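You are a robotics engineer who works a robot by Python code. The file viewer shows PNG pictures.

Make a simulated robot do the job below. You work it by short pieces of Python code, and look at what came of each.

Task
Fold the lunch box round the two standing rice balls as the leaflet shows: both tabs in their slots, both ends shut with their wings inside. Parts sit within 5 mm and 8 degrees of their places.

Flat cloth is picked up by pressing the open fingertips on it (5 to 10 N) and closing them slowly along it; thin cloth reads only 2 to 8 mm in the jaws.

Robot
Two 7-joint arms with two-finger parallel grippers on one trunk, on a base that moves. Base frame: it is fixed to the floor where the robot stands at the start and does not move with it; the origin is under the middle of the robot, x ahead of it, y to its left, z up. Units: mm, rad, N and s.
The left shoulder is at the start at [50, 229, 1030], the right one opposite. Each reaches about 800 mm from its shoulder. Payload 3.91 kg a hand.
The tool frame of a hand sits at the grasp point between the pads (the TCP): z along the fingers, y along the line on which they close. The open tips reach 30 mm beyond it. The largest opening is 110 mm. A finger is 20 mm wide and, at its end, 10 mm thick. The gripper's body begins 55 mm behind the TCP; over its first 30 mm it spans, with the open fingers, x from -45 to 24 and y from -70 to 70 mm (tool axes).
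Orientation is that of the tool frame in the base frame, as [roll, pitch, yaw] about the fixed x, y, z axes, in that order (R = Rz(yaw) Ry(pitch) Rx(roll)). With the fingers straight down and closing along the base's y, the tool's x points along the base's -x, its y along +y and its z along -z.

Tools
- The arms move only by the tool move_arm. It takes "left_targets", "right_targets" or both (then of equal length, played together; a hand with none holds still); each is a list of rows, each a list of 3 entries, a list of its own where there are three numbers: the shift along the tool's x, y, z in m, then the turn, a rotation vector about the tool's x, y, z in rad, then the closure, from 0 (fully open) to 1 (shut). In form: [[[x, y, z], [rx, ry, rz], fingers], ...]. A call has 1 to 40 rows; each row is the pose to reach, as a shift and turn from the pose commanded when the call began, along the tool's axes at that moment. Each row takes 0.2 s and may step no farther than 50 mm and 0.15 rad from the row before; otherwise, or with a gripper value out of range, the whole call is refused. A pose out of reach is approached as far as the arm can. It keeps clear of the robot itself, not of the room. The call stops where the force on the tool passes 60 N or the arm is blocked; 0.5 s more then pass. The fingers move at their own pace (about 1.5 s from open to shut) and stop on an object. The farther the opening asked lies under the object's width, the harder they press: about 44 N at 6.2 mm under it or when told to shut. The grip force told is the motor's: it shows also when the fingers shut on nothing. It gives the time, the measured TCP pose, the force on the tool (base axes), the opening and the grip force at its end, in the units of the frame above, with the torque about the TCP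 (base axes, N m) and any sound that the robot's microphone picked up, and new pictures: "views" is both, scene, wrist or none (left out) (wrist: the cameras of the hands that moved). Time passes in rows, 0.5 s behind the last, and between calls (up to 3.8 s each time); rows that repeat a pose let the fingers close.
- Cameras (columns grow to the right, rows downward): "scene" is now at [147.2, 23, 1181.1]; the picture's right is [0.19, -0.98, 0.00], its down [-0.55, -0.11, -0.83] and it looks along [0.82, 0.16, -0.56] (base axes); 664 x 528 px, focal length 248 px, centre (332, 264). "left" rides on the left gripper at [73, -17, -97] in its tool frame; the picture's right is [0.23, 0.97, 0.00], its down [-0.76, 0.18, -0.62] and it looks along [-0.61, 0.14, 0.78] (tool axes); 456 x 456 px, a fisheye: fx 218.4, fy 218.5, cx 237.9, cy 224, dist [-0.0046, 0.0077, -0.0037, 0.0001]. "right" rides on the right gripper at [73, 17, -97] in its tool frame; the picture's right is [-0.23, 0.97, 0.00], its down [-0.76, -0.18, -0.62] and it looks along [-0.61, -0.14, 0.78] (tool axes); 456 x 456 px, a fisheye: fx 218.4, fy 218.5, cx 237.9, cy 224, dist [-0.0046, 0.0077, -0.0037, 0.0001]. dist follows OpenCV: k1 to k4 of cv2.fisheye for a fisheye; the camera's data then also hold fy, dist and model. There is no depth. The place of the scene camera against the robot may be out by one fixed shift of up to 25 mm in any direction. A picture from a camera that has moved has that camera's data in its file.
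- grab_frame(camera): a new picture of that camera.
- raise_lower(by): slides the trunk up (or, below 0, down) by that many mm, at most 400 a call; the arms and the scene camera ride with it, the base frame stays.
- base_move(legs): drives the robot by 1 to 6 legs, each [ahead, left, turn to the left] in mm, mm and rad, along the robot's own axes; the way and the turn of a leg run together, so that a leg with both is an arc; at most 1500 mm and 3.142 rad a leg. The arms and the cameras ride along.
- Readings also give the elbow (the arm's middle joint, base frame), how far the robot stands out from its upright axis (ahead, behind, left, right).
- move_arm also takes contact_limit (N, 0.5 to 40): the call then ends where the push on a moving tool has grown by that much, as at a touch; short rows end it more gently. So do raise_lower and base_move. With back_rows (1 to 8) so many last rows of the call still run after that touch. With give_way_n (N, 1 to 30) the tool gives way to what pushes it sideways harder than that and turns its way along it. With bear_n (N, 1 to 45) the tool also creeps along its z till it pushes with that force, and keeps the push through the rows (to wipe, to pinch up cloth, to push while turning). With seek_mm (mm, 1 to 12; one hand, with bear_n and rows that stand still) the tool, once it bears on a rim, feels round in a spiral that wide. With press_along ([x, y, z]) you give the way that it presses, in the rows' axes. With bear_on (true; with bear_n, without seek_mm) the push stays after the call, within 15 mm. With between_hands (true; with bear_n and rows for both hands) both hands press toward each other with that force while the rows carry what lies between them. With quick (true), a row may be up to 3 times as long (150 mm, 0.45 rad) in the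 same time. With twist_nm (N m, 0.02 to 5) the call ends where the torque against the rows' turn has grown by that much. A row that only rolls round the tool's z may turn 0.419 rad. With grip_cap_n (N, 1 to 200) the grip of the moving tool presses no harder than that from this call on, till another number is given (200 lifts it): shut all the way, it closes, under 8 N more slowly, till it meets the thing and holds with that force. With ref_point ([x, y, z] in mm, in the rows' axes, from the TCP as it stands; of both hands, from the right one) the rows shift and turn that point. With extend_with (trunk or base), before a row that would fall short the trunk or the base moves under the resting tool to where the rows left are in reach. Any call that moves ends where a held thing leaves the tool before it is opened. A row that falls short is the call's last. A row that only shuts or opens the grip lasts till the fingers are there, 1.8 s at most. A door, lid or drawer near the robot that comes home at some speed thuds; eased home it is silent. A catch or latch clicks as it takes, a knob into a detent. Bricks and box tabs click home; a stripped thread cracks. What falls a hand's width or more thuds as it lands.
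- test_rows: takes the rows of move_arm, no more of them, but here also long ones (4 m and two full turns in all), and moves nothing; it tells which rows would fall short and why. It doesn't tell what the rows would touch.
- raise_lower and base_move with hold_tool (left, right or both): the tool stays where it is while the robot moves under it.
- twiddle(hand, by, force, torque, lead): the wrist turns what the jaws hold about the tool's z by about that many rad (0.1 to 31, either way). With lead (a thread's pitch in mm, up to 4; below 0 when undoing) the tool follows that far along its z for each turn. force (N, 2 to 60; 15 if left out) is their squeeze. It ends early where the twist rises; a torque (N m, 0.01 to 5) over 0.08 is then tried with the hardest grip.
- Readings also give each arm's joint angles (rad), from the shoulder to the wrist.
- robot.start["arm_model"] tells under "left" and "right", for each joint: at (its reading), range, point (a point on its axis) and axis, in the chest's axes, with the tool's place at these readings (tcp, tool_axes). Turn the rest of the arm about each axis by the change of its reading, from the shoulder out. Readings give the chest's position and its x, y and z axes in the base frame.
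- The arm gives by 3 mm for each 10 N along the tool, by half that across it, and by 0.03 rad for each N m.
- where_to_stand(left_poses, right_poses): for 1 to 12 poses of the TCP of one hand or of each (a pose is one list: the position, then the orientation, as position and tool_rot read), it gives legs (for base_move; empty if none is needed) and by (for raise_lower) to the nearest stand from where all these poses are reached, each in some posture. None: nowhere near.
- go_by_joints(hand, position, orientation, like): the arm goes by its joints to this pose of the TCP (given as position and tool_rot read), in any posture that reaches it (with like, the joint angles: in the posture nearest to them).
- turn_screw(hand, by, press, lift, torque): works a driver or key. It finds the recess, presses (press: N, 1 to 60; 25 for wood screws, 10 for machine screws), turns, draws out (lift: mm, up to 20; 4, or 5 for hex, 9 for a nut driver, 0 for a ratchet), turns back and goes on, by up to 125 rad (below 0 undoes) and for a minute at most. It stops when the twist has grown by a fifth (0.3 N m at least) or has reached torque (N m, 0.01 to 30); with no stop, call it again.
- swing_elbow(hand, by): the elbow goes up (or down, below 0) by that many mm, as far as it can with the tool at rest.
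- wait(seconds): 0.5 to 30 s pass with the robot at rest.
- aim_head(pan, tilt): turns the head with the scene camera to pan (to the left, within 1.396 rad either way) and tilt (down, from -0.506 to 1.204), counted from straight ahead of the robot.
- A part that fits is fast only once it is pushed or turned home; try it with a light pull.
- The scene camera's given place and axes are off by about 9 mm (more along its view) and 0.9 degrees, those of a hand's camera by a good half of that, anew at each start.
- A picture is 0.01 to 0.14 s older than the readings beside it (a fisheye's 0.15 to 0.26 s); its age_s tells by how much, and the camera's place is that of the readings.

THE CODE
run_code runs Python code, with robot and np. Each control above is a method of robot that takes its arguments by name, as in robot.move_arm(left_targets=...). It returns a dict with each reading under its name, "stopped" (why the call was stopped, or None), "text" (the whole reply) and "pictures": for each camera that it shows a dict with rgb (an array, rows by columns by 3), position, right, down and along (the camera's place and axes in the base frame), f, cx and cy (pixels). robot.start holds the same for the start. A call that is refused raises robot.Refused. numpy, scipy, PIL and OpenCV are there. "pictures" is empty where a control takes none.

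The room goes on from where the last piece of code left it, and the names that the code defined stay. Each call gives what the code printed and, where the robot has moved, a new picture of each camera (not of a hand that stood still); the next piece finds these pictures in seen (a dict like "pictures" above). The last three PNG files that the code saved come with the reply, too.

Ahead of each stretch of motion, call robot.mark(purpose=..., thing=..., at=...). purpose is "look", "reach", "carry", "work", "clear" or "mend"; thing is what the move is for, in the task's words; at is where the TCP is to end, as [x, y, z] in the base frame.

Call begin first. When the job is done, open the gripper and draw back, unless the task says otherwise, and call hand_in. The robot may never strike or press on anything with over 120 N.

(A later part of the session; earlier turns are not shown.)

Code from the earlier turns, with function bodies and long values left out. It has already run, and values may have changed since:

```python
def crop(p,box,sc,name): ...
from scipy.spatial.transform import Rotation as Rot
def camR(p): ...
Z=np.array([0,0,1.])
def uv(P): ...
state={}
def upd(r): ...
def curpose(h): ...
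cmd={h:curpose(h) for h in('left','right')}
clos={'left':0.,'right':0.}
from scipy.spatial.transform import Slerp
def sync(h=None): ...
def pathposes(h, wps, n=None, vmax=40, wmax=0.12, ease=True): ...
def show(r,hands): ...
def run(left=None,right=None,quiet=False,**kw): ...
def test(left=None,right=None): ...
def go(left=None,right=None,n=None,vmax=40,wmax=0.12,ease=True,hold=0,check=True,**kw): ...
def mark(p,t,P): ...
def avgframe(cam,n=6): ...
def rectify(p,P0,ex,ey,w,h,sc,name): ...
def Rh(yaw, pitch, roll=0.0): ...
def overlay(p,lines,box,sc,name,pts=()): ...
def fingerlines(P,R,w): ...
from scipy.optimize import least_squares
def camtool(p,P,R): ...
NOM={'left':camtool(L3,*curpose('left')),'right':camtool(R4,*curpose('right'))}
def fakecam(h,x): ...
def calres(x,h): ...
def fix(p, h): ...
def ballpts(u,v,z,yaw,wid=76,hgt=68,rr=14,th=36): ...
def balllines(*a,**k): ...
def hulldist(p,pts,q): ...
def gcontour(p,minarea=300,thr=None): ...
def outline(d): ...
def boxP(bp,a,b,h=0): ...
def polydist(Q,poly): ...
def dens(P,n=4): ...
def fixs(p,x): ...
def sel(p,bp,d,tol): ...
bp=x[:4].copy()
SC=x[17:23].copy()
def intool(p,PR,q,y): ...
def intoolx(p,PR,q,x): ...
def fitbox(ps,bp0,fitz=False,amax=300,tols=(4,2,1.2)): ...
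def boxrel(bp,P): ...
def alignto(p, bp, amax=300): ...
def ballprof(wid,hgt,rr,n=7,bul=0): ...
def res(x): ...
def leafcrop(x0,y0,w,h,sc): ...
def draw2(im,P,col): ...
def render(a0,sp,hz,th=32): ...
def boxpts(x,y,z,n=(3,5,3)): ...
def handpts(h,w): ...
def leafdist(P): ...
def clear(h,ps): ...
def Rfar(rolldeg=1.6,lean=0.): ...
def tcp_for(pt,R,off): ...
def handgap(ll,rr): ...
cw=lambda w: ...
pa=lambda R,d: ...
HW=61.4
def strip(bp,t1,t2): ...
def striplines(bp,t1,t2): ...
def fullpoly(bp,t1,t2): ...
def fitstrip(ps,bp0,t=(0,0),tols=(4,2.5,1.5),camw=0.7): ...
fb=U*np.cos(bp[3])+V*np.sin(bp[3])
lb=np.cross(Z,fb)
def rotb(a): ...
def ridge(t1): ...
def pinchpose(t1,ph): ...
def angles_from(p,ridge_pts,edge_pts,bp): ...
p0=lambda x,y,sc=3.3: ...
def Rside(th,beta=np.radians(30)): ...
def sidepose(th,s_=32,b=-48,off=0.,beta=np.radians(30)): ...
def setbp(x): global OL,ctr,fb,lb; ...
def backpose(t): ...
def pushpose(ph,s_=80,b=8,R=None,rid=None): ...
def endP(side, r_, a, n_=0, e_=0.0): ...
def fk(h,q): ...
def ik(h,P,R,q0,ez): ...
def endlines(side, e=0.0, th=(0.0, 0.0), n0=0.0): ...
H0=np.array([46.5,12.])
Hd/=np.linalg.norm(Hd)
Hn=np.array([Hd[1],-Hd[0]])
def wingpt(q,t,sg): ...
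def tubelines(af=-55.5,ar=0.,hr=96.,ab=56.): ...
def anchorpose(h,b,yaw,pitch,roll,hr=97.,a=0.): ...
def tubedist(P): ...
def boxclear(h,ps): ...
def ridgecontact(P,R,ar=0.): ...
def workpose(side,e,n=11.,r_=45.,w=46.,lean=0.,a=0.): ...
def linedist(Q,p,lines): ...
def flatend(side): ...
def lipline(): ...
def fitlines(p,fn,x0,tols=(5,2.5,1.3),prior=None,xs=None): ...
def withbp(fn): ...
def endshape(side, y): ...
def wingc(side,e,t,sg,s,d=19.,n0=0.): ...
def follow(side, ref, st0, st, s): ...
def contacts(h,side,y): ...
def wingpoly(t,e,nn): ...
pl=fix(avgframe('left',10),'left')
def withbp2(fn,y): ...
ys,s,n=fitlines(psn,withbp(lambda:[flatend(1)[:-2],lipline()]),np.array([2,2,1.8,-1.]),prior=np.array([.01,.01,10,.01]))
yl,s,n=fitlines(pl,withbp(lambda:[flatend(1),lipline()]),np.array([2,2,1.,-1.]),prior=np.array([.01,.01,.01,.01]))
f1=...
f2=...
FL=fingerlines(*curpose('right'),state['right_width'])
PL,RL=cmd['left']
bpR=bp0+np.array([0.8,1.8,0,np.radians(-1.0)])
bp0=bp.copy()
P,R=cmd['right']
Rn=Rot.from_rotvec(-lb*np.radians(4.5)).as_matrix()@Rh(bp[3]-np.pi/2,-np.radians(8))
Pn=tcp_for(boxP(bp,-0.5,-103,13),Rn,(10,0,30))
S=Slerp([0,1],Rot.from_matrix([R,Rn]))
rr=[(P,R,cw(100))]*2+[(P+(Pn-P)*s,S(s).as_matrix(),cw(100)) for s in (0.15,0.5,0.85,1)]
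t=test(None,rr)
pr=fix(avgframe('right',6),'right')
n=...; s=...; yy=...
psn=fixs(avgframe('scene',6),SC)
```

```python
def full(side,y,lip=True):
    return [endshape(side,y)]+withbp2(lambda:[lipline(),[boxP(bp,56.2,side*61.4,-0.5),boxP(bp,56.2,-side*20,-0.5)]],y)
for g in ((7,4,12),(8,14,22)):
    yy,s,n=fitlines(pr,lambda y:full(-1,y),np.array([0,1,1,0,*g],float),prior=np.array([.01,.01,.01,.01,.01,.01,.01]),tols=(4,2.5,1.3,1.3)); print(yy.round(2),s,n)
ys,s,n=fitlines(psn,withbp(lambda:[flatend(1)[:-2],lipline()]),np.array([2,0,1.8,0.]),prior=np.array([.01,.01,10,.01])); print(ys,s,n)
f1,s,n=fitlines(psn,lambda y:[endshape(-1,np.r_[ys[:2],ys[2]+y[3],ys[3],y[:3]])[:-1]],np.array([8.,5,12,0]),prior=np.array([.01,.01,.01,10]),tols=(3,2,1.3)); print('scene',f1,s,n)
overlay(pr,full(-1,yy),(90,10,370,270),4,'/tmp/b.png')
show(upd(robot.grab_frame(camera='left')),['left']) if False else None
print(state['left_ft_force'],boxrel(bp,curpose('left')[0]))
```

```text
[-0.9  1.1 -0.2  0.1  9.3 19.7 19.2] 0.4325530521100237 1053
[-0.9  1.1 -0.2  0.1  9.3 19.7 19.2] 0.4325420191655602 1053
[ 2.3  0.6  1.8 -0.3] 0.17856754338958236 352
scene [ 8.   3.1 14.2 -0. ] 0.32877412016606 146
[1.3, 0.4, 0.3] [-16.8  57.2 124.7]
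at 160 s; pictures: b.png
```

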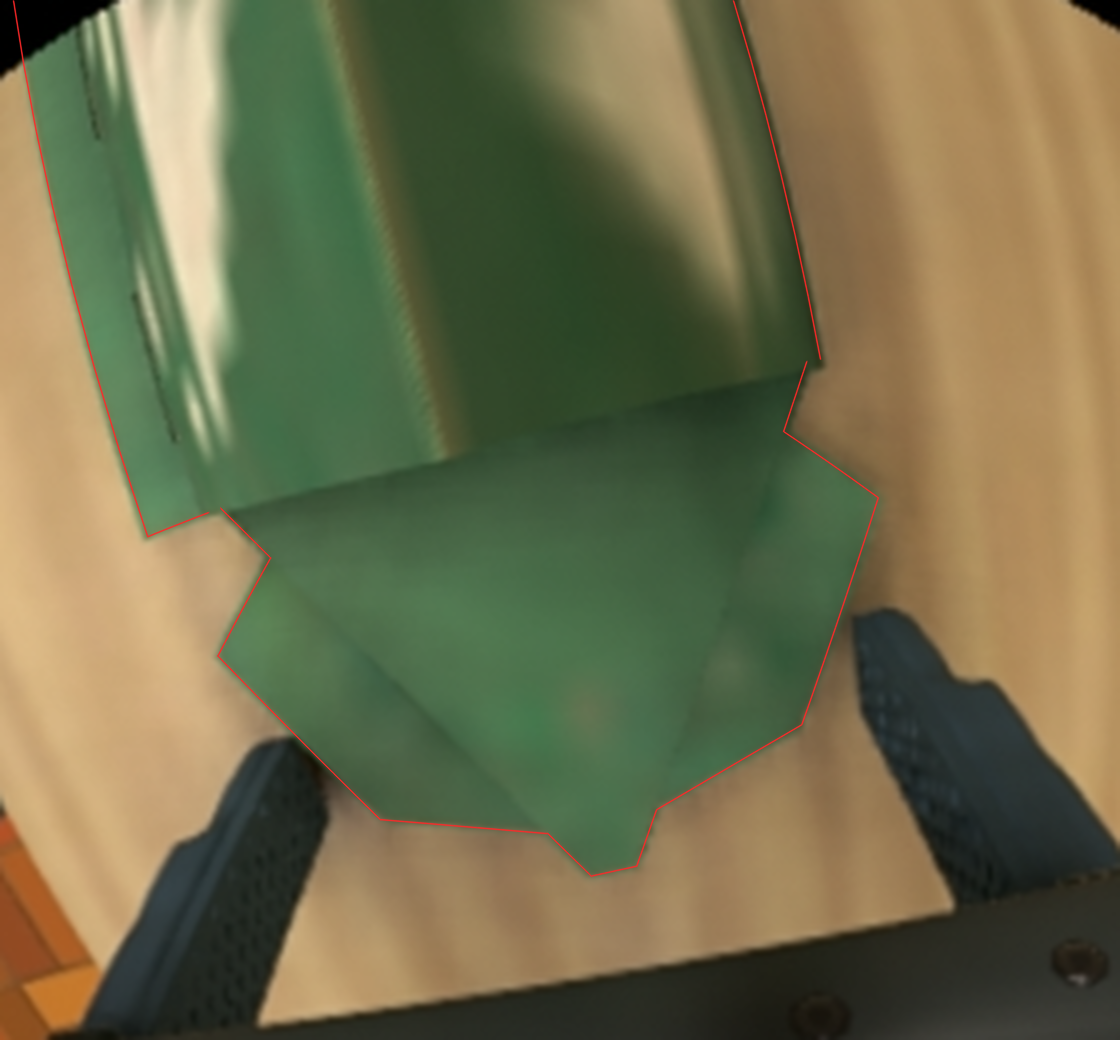

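```python
sync(); PL,RL=cmd['left']
mark('work','lunch box ridge',PL)
r=run([(PL,RL,1)]*4,None,bear_n=10,press_along=[float(x) for x in RL.T@(-Z)],bear_on=True)
bpR=bp0+np.array([-0.5,1.3,0,0]); setbp(bpR); bp0=bp.copy()
sync('right')
W1=workpose(-1,0,2.4,46,102,lean=np.radians(3))
rr=pathposes('right',[W1],n=4)+[W1]+[(W1[0],W1[1],cw(93))]*3
t=test(None,rr); print(t,boxclear('right',rr).round())
if 'every row is in reach' in t:
    mark('reach','right end wings',W1[0])
    r=run(None,rr,grip_cap_n=12)
P,R=curpose('right'); print(boxrel(bp,P+R@np.array([10,0,30])),state['left_ft_force'])
def lookend(side,h,g,rng=None):
    global pr,psn,yy,ys,f1
    pr=fix(avgframe(h,6),h); psn=fixs(avgframe('scene',8),SC)
    yy,s,n=fitlines(pr,lambda y:full(side,y),np.array([0,0,0,0,*g],float),prior=np.array([.01,.01,.5,.01,.01,.01,.01]),tols=(6,4,2.5,1.3,1.3)); print('hand',yy.round(1),round(s,2),n)
    ys,s,n=fitlines(psn,withbp(lambda:[flatend(-side)[:-2],lipline()] if side<0 else [lipline()]),np.array([2,0,1.8,0.]),prior=np.array([.01,.01,10,.01]))
    f1,s,n=fitlines(psn,lambda y:[endshape(side,np.r_[ys[:2],ys[2]+y[3],ys[3],y[:3]])[:-1]],np.array([*g,0.]),prior=np.array([.01,.01,.01,10]),tols=(3,2,1.3)); print('scene',ys.round(1),f1.round(1),round(s,2),n)
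    overlay(pr,full(side,yy)+fingerlines(*curpose(h),state[h+'_width']),(100,40,360,270),4,'/tmp/b.png')
    crop(psn,(330,190,460,300) if side<0 else (230,190,360,300),8,'/tmp/c.png')
lookend(-1,'right',(4,20,25)); print(contacts('right',-1,yy))
```

```text
left uvz [ 640.7 -207.7  923.8] cmd [ 640.7 -207.7  923.8] rot err 0.0 F [-0.2  1.7 10.2] w 0.2 grip 34.0 q [1.751, 0.716, -1.63, 2.136, 1.276, -1.025, 1.283] elbow [ 486.4  166.2 1076.3]
stopped: None ["left joints allow a turn about the tool's z of: [4.363, -1.745]"] chest z 1033.0
every row is in reach [34. 29. 24. 21. 21. 21. 21. 21.]
right uvz [ 649.  -382.2  833.8] cmd [ 648.6 -382.4  831. ] rot err 0.2 F [-3.1 -2.2  4.7] w 94.3 grip 5.2 q [1.213, 0.618, -1.147, 1.808, -1.785, 1.787, -0.408] elbow [ 500.1 -642.   947.2]
stopped: None ["right joints allow a turn about the tool's z of: [3.491, -2.618]"] chest z 1033.0
[   0.3 -107.2    5.2] [-1.0, 1.7, 11.0]
hand [-0.  -2.7  0.6  0.3  0.6 26.1 25.5] 0.42 957
scene [ 3.1 -0.7  1.8 -0.1] [ 8.3 17.1  8.8 -0. ] 0.53 146
[(np.float64(4.2), np.float64(26.5), np.float64(0.9)), (np.float64(4.4), np.float64(27.3), np.float64(1.3))]
at 163 s; pictures: scene, right, b.png, c.png
```

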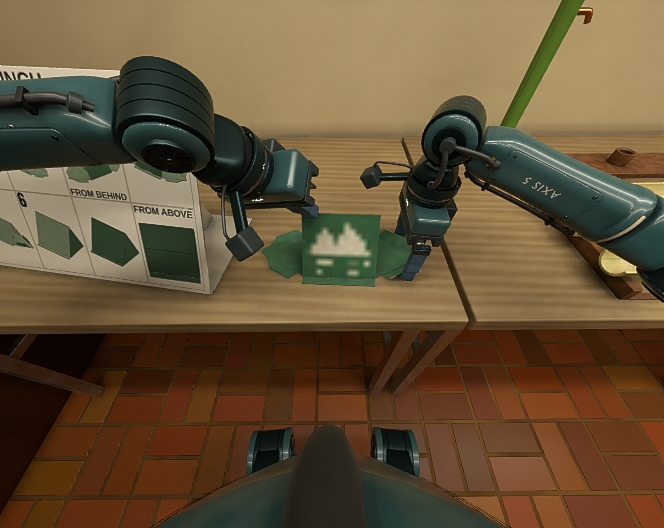

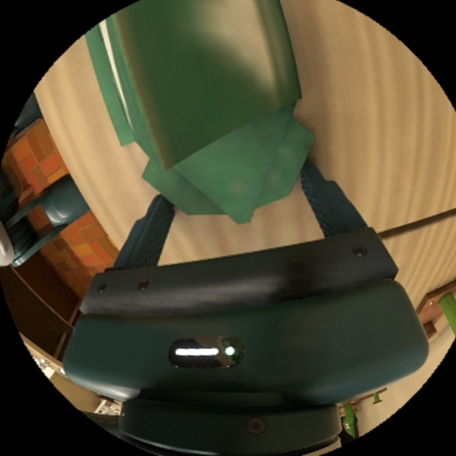

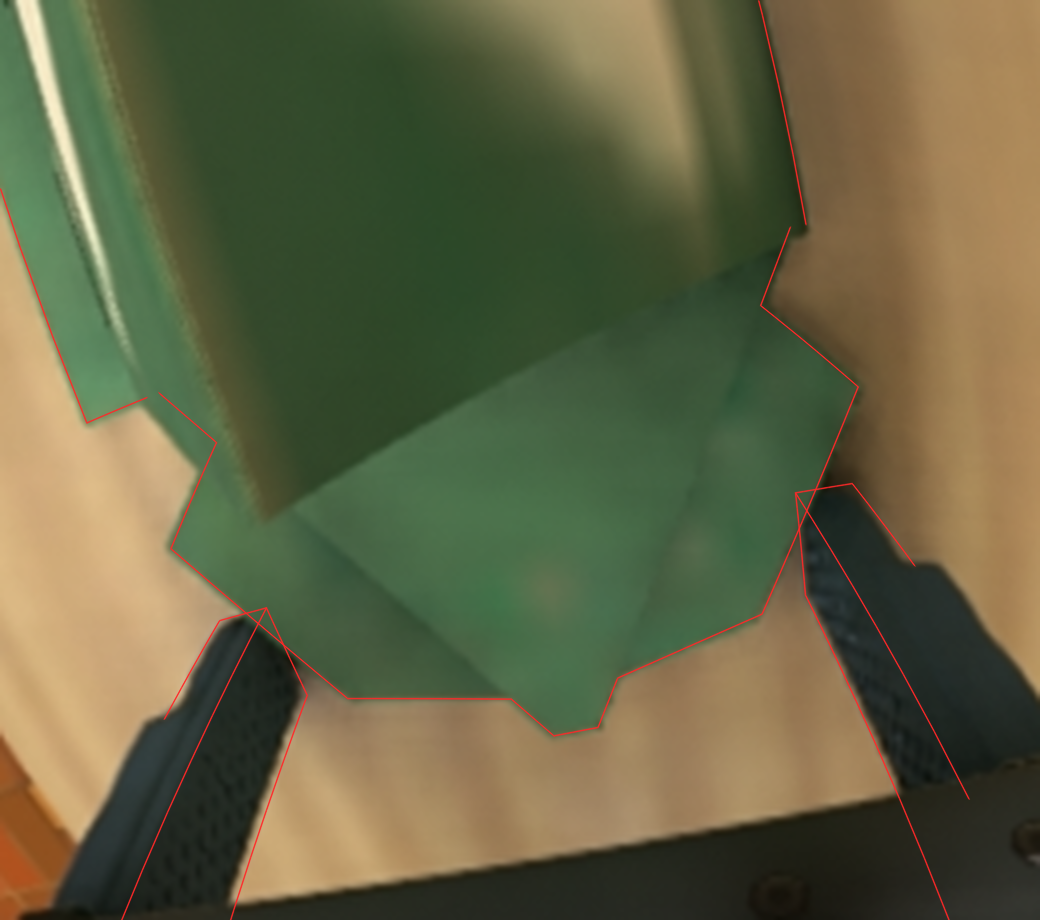

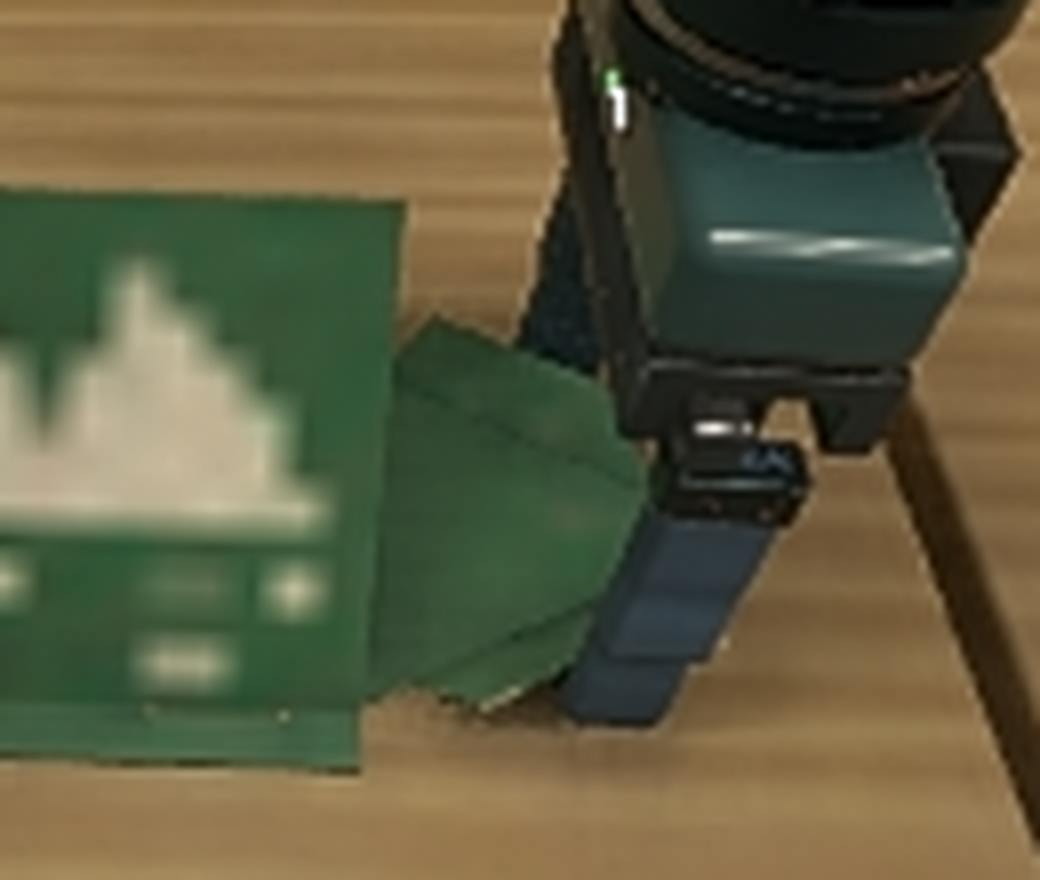

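```python
P0,R0=cmd['right']
rr=[(P0+Z*dh+lb*db,R0,cw(w)) for dh,db,w in ((3.5,0.3,93),(6.5,0.8,89),(8.5,1.2,85),(10,1.5,80),(10,1.5,74),(10,1.5,68),(10,1.5,62),(10,1.5,57),(10,1.5,57))]
t=test(None,rr); print(t)
if 'every row is in reach' in t:
    mark('work','right end wings',rr[-1][0])
    r=run(None,rr,grip_cap_n=12)
P,R=curpose('right'); print(boxrel(bp,P+R@np.array([10,0,30])),state['left_ft_force'])
lookend(-1,'right',(2,88,88))
```

```text
every row is in reach
right uvz [ 648.7 -379.3  840.7] cmd [ 648.6 -380.9  841. ] rot err 0.1 F [ 0.1 -0.6  0.9] w 56.6 grip 1.2 q [1.253, 0.62, -1.173, 1.813, -1.759, 1.78, -0.393] elbow [ 503.8 -644.3  956.8]
stopped: None ["right joints allow a turn about the tool's z of: [3.316, -2.618]"] chest z 1031.6
[   0.1 -104.3   12.1] [-0.1, 1.5, 10.7]
hand [  0.9  -1.8  -0.2   0.3   0.1  98.9 106.9] 0.35 821
scene [ 3.4 -0.7  1.8  0. ] [  1.3  61.1 108.7   0. ] 0.55 146
at 166 s; pictures: scene, right, b.png, c.png
```

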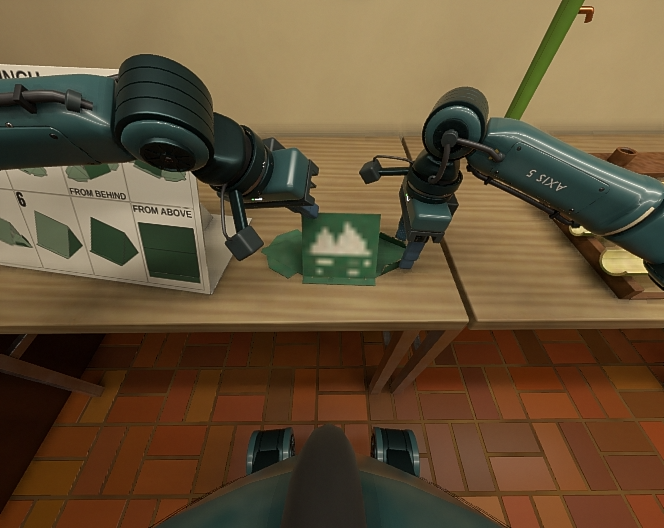

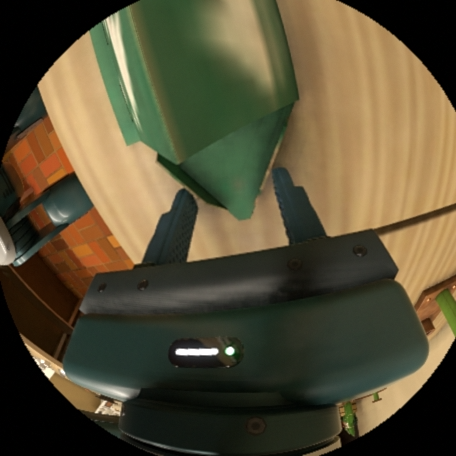

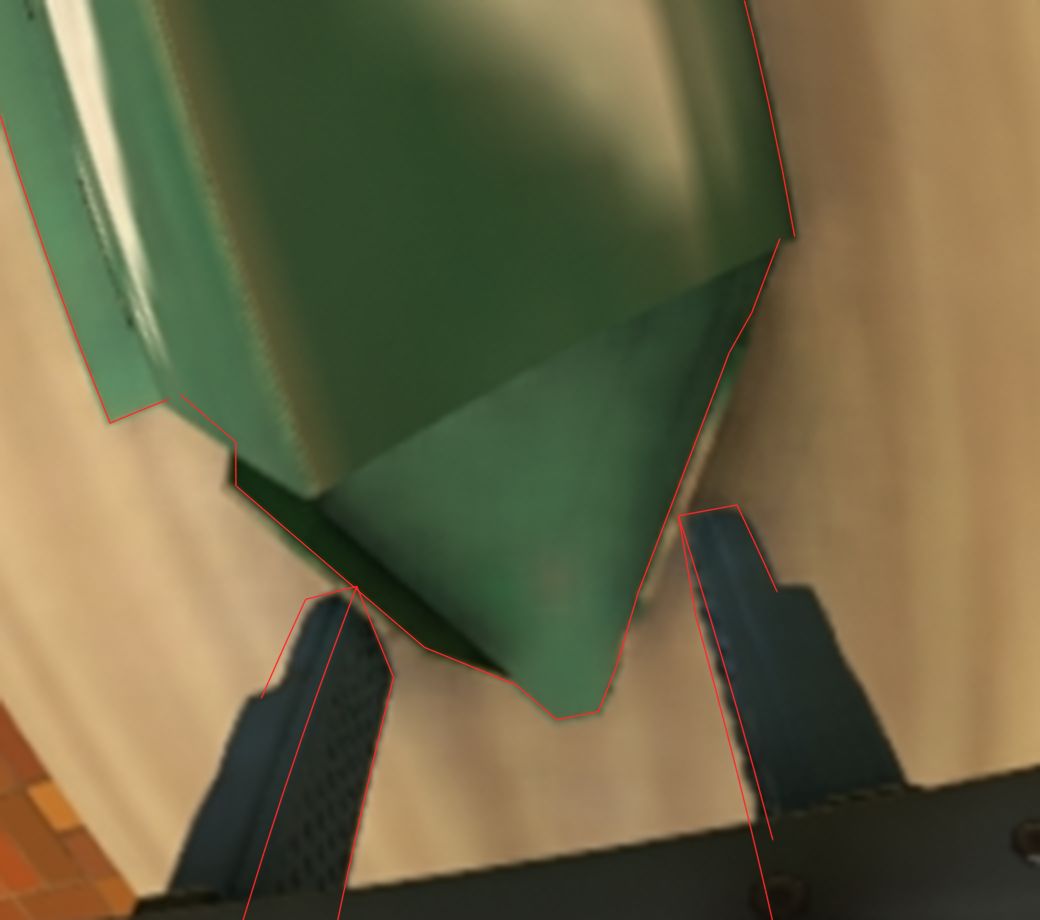

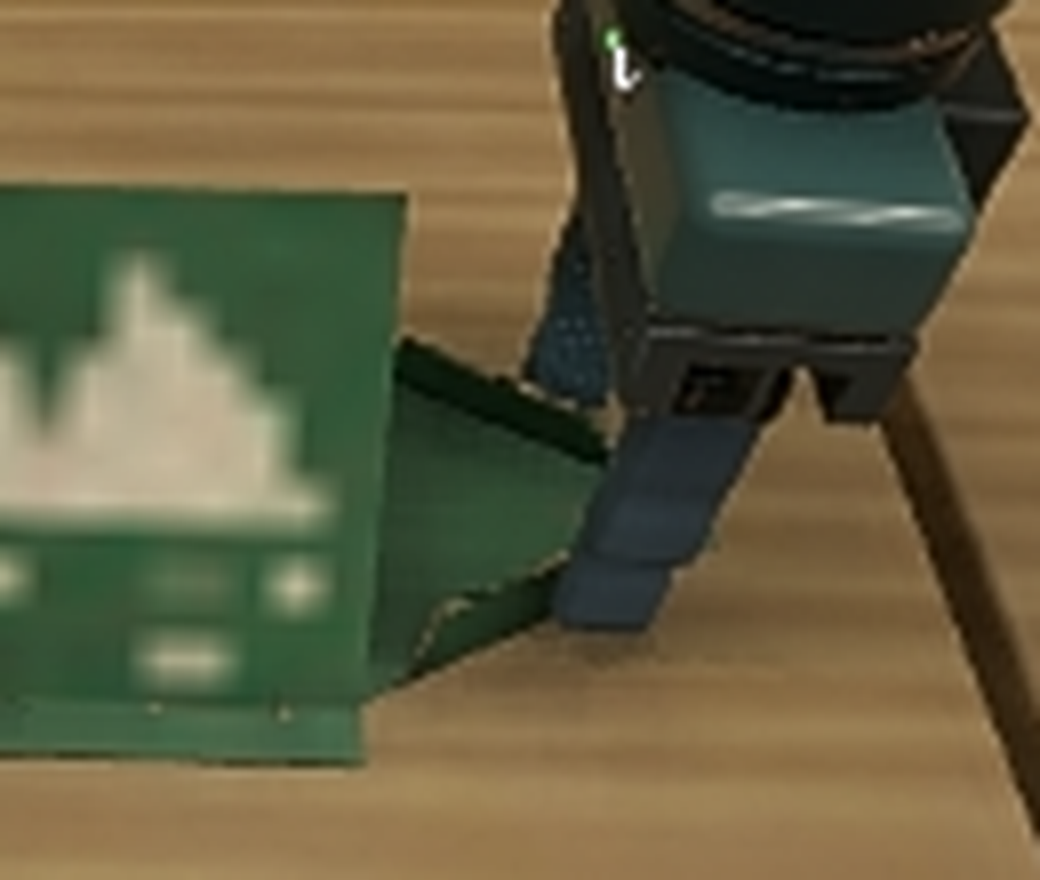

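```python
P0,R0=cmd['right']; rc,nc=41.1,13.3
def arc(side,e,rc,nc): e=np.radians(e); return side*lb*(rc*np.cos(e)-nc*np.sin(e))+Z*(rc*np.sin(e)+nc*np.cos(e))
Pa=P0+fb*1.2-arc(-1,0,rc,nc)
rr=[(Pa+arc(-1,e,rc,nc),R0,cw(w)) for e,w in ((0,52),(1,48),(4,48),(9,48),(15,48),(21,48),(27,48),(31,48),(33,48))]
t=test(None,rr); print(t,boxclear('right',rr).round(),handgap([(*curpose('left'),1)]*len(rr),rr).round())
if 'every row is in reach' in t:
    mark('work','right end',rr[-1][0])
    r=run(None,rr,grip_cap_n=12)
P,R=curpose('right'); print(boxrel(bp,P+R@np.array([10,0,30])),state['left_ft_force'])
pr=fix(avgframe('right',6),'right'); psn=fixs(avgframe('scene',8),SC); pl=fix(avgframe('left',6),'left')
crop(pr,(120,60,340,260),5,'/tmp/b.png'); crop(psn,(330,190,460,300),8,'/tmp/c.png'); crop(pl,(100,20,220,180),6,'/tmp/a.png')
```

```text
every row is in reach [31. 31. 34. 33. 32. 31. 30. 29. 29.] [60. 60. 60. 59. 55. 51. 47. 45. 44.]
right uvz [ 651.  -366.6  860. ] cmd [ 650.5 -367.1  861.3] rot err 0.4 F [-0.8  0.3 -0.6] w 48.1 grip 0.0 q [1.328, 0.59, -1.216, 1.789, -1.703, 1.772, -0.363] elbow [ 512.5 -635.4  980.1]
stopped: None ["right joints allow a turn about the tool's z of: [3.316, -2.618]"] chest z 1035.6
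[  1.7 -91.4  31.4] [-1.0, 0.3, 9.6]
at 169 s; pictures: scene, right, b.png, c.png, a.png
```

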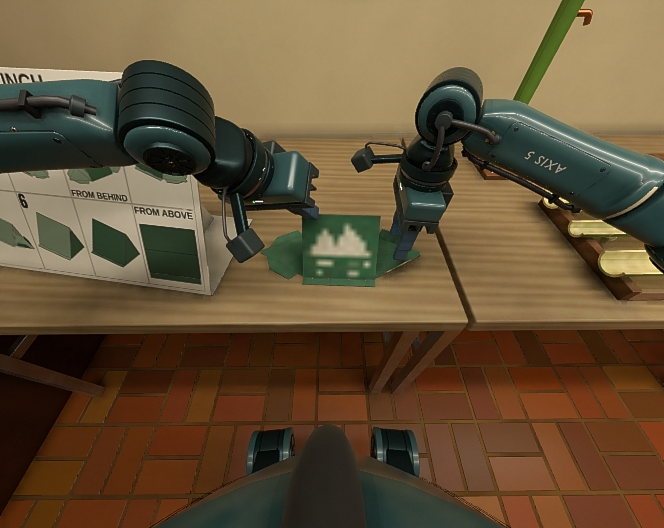

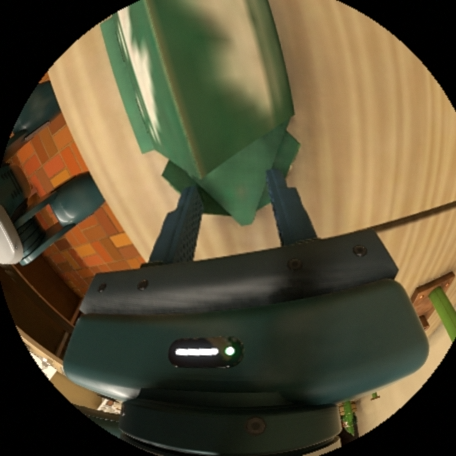

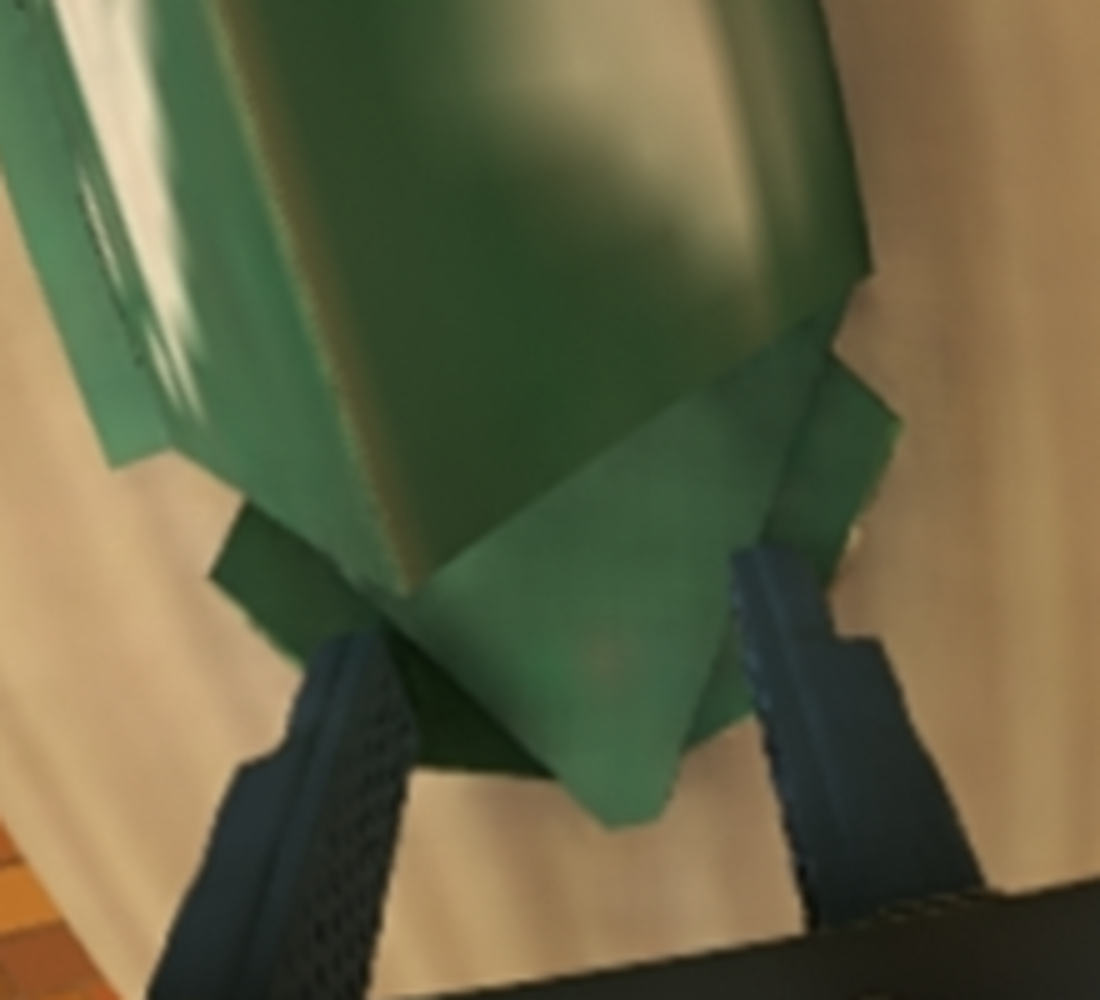

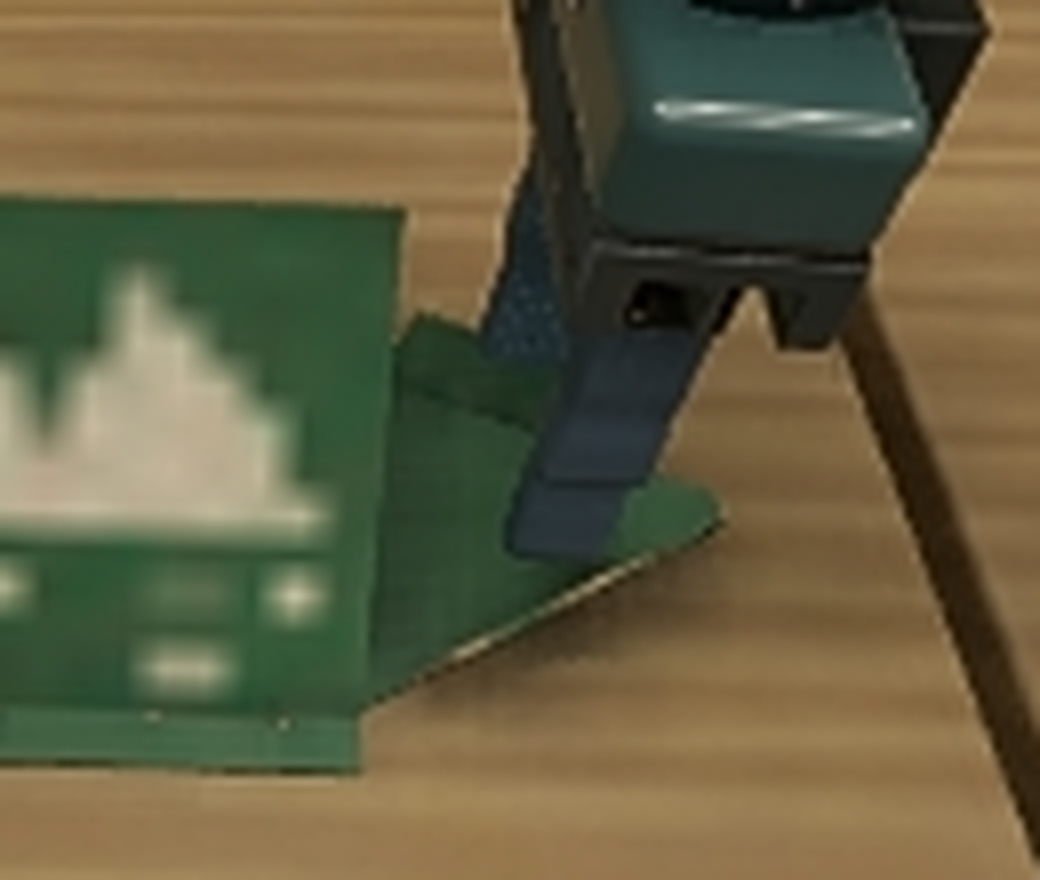

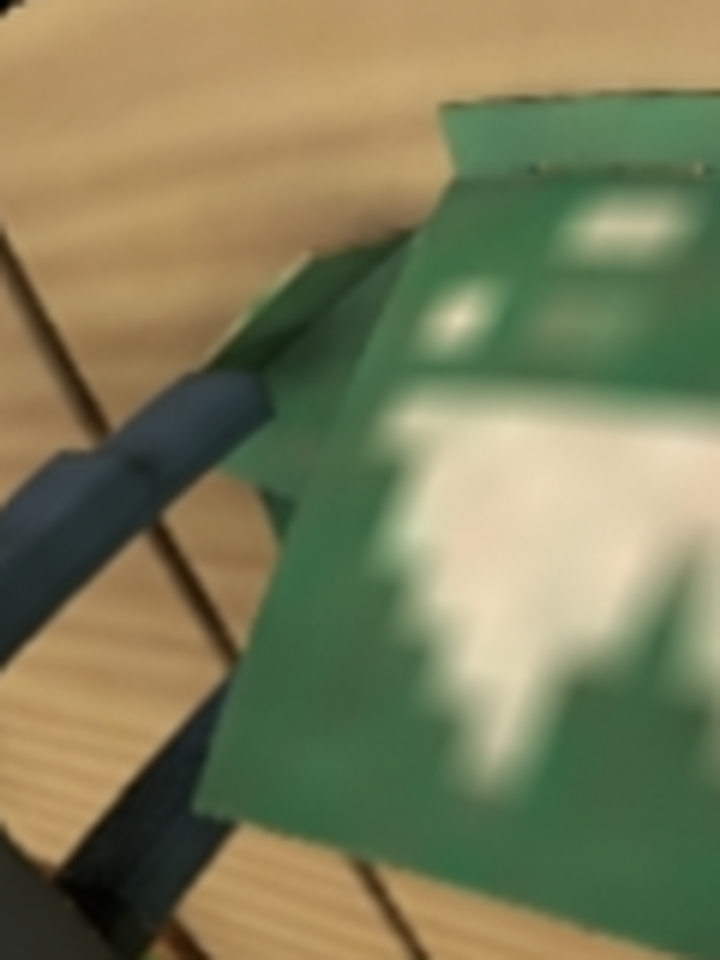

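```python
lookend(-1,'right',(8,48,48))
yl,s,n=fitlines(pl,withbp(lambda:[flatend(1),lipline()]),np.array([2,0,1.,0.]),prior=np.array([.01,.01,.01,.01])); print(yl,s,n)
f2,s,n=fitlines(pl,lambda y:[endshape(-1,np.r_[yl[:2],yl[2]+y[3],yl[3],y[:3]])[:3]],np.array([8.,48,48,0]),prior=np.array([1,.01,1,10]),tols=(3,2,1.3)); print('left',f2,s,n)
overlay(psn,[endshape(-1,np.r_[ys[:2],ys[2],ys[3],yy[4:]])],(360,210,450,290),12,'/tmp/c.png')
```

```text
hand [ 1.3 -0.1  0.3  0.5  7.1 63.4 57.3] 0.45 866
scene [ 3.4 -0.7  1.8  0.1] [ 5.9 66.  66.8 -0. ] 0.38 137
[ 2.3 -1.   2.4  0.2] 0.3737691327926317 772
left [ 8.1 65.7 48.   0. ] 0.349849630460262 51
at 169 s; pictures: b.png, c.png
```

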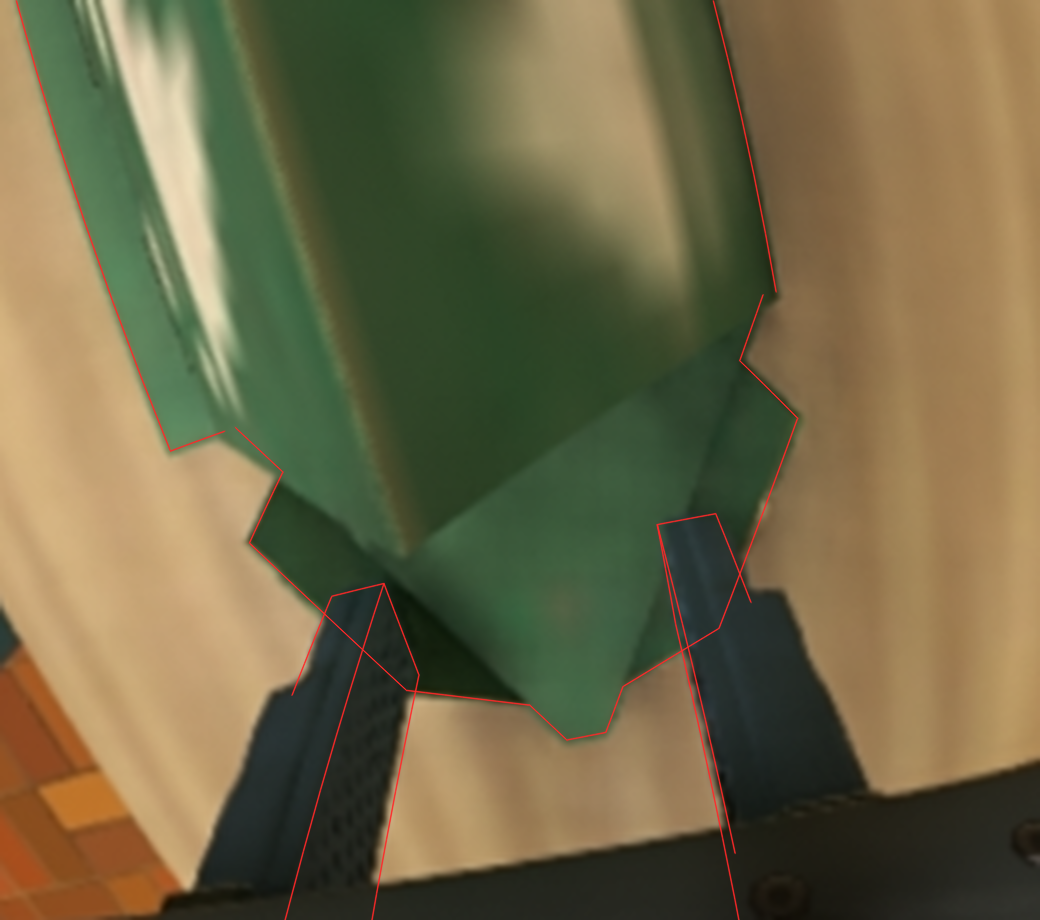

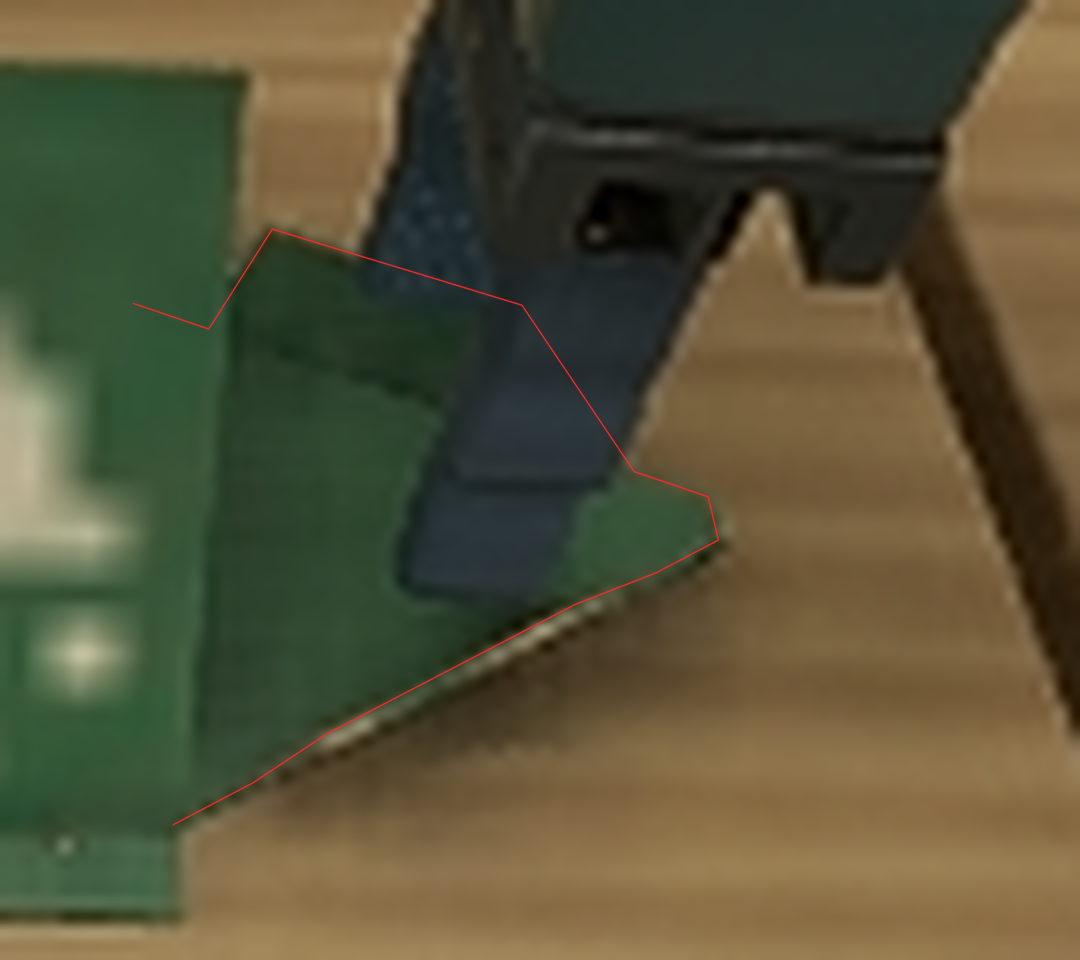

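```python
bpR=bp0+np.array([0.8,-0.8,0.2,np.radians(0.4)]); setbp(bpR); bp0=bp.copy(); sync('right')
P,R=cmd['right']
W1=workpose(-1,np.radians(6.5),6.5,43,90,lean=np.radians(21))
rr=[(P,R,cw(75))]
cm=clos['right']; clos['right']=cw(90)
rr+=pathposes('right',[(0.45*P+0.55*W1[0]+Z*7,Slerp([0,1],Rot.from_matrix([R,W1[1]]))(0.55).as_matrix(),cw(90)),W1],n=6); clos['right']=cm
for p_,r_,c in rr: print(boxrel(bp,p_+r_@np.array([10,0,30])),boxrel(bp,p_+r_@np.array([-10,0,30])),round(110*(1-c)))
t=test(None,rr); print(t,boxclear('right',rr).round())
if 'every row is in reach' in t:
    mark('mend','right end wings',W1[0])
    r=run(None,rr,grip_cap_n=200)
lookend(-1,'right',(6.5,62,60))
def tiprel(h,side,y):
    P,R=curpose(h); old=bp.copy(); bp[:]=bp0+np.array([y[0],y[1],y[2],np.radians(y[3])]); a,b,z=boxrel(bp,P+R@np.array([10,0,30])); M=np.array([np.cross(boxP(bp,0,1)-boxP(bp,0,0),Z),boxP(bp,0,1)-boxP(bp,0,0),Z])@R; bp[:]=old
    x=side*b-HW; e=np.radians(y[4]); return dict(a=round(a,1),x=round(x,1),h=round(z,1),r=round(x*np.cos(e)+z*np.sin(e),1),n=round(-x*np.sin(e)+z*np.cos(e),1),lean=round(np.degrees(np.arcsin(-side*M[1,2])),1),yaxis=np.degrees(M[1:,1]).round(1))
print(tiprel('right',-1,yy))
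```

```text
[  0.2 -90.6  31.2] [   0.  -110.6   30.1] 75
[  0.2 -92.1  31.3] [   0.  -112.    29.4] 90
[  0.2 -94.2  30.1] [   0.  -114.    27.1] 90
[  0.1 -96.8  27.7] [   0.  -116.4   23.4] 90
[  0.1 -99.4  23.4] [   0.  -118.7   18. ] 90
[   0.  -101.8   16.8] [   0.  -120.7   10.3] 90
[  -0.  -103.4   11.3] [  -0.  -122.1    4.2] 90
every row is in reach [28. 31. 33. 35. 38. 40. 42.]
right uvz [ 650.2 -387.9  834.6] cmd [ 650.  -387.7  835.1] rot err 0.4 F [-0.1  0.5 -0.2] w 90.3 grip 0.1 q [1.143, 0.792, -1.094, 1.859, -1.63, 1.492, -0.539] elbow [ 465.4 -686.5  946.9]
stopped: None ["right joints allow a turn about the tool's z of: [3.491, -2.443]"] chest z 1035.6
hand [-2.6 -2.  -2.8  0.4  6.2 65.3 60.9] 0.43 927
scene [ 2.4 -0.   1.8 -0.3] [ 5.8 65.2 63.3 -0. ] 0.4 151
{'a': np.float64(2.0), 'x': np.float64(40.2), 'h': np.float64(13.5), 'r': np.float64(41.4), 'n': np.float64(9.1), 'lean': np.float64(20.7), 'yaxis': array([-0.4,  0.2])}
at 171 s; pictures: scene, right, b.png, c.png
```

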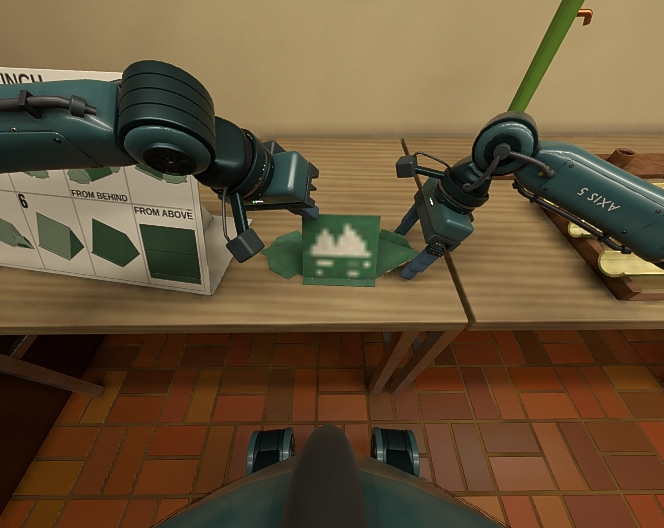

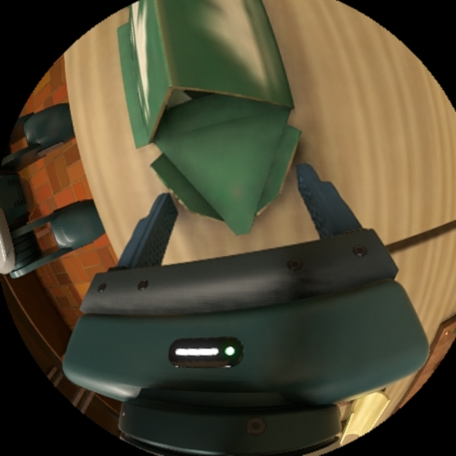

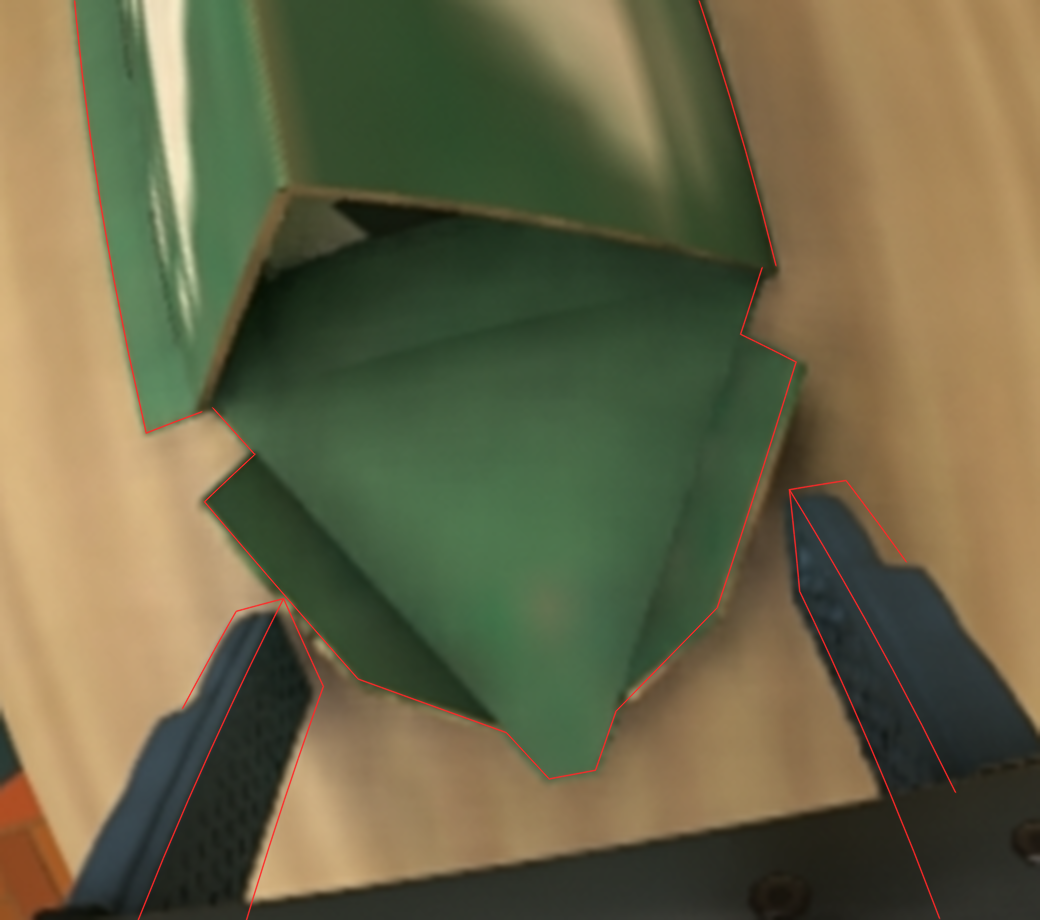

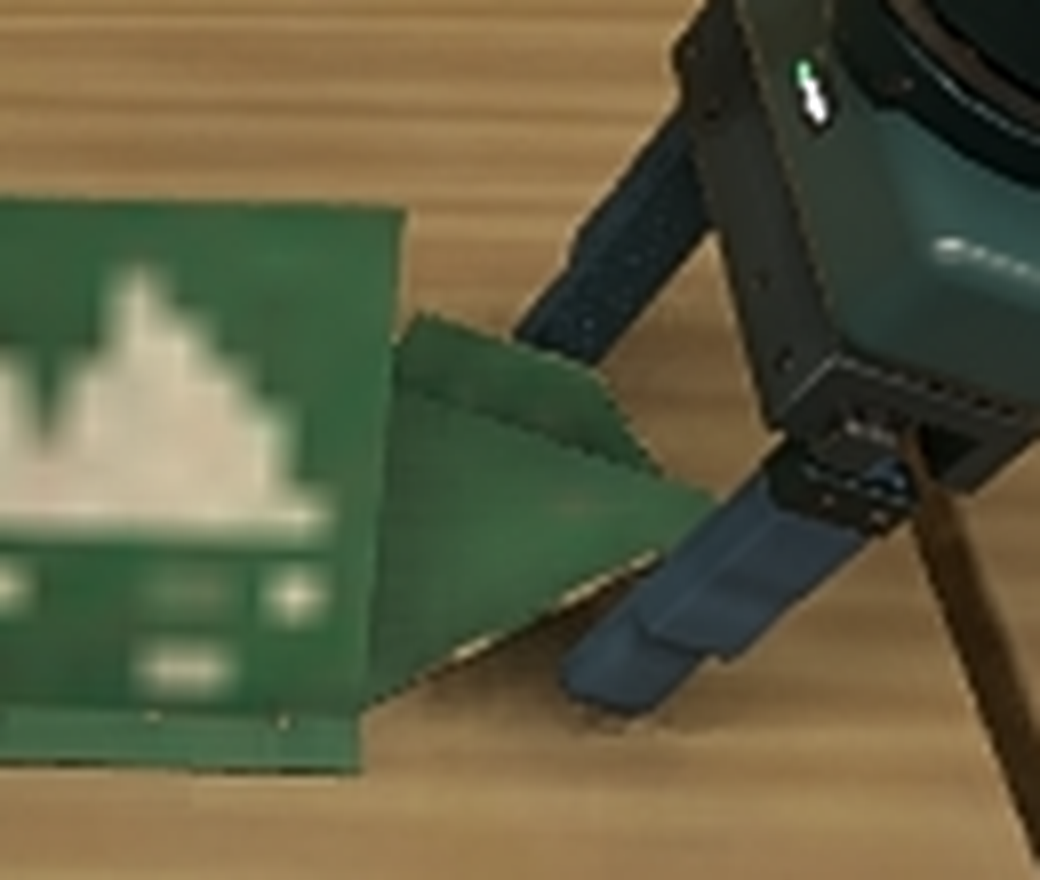

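```python
def avgraw(h,n=6):
    p=avgframe(h,n); t,M=NOM[h]; Rt=camR(p).T@M; q=fix(p,h); q['tool']=(np.array(p['position'])-Rt@np.array(t),Rt); return q
def tiprel(p,side,y,off=(10,0,30)):
    P,R=p['tool']; old=bp.copy(); bp[:]=bp0+np.array([y[0],y[1],y[2],np.radians(y[3])]); a,b,z=boxrel(bp,P+R@np.array(off)); l_=boxP(bp,0,1)-boxP(bp,0,0); M=np.array([np.cross(l_,Z),l_,Z])@R; bp[:]=old
    x=side*b-HW; e=np.radians(y[4])
    return {k:np.round(v,1).tolist() for k,v in dict(a=a,x=x,h=z,r=x*np.cos(e)+z*np.sin(e),n=-x*np.sin(e)+z*np.cos(e),lean=np.degrees(np.arcsin(-side*M[1,2])),yaxis=np.degrees(M[1:,1])*np.sign(M[0,1])).items()}
def mouth(side): return [boxP(bp,-55.5,side*61.4,0),boxP(bp,0,side*61.4,96.5),boxP(bp,56,side*61.4,0)]
def lookend(side,h,g,scene=True,y0=(0,0,0,0),box=(100,40,360,270)):
    global pr,psn,yy,ys,f1
    pr=avgraw(h); psn=fixs(avgframe('scene',8),SC)
    yy,s,n=fitlines(pr,lambda y:full(side,y),np.array([*y0,*g],float),prior=np.array([.01,.01,.3,.01,.01,.01,.01]),tols=(6,4,2.5,1.3,1.3)); print('hand',yy.round(1),round(s,2),n,tiprel(pr,side,yy))
    overlay(pr,full(side,yy)+fingerlines(*pr['tool'],state[h+'_width']),box,4,'/tmp/b.png')
    crop(psn,(330,190,460,300) if side<0 else (230,190,360,300),8,'/tmp/c.png')
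lookend(-1,'right',(6.5,62,60),y0=(-2,-2,-2,0))
print(pr['tool'][0]-curpose('right')[0],np.degrees(Rot.from_matrix(pr['tool'][1]@curpose('right')[1].T).as_rotvec()))
```

```text
hand [-2.6 -2.  -2.8  0.4  6.2 65.3 60.9] 0.43 931 {'a': 0.7, 'x': 41.4, 'h': 15.4, 'r': 42.8, 'n': 10.8, 'lean': 20.6, 'yaxis': [-0.5, -0.1]}
[-0.7 -1.5  1.9] [-0.1  0.2 -0.1]
at 171 s; pictures: b.png, c.png
```

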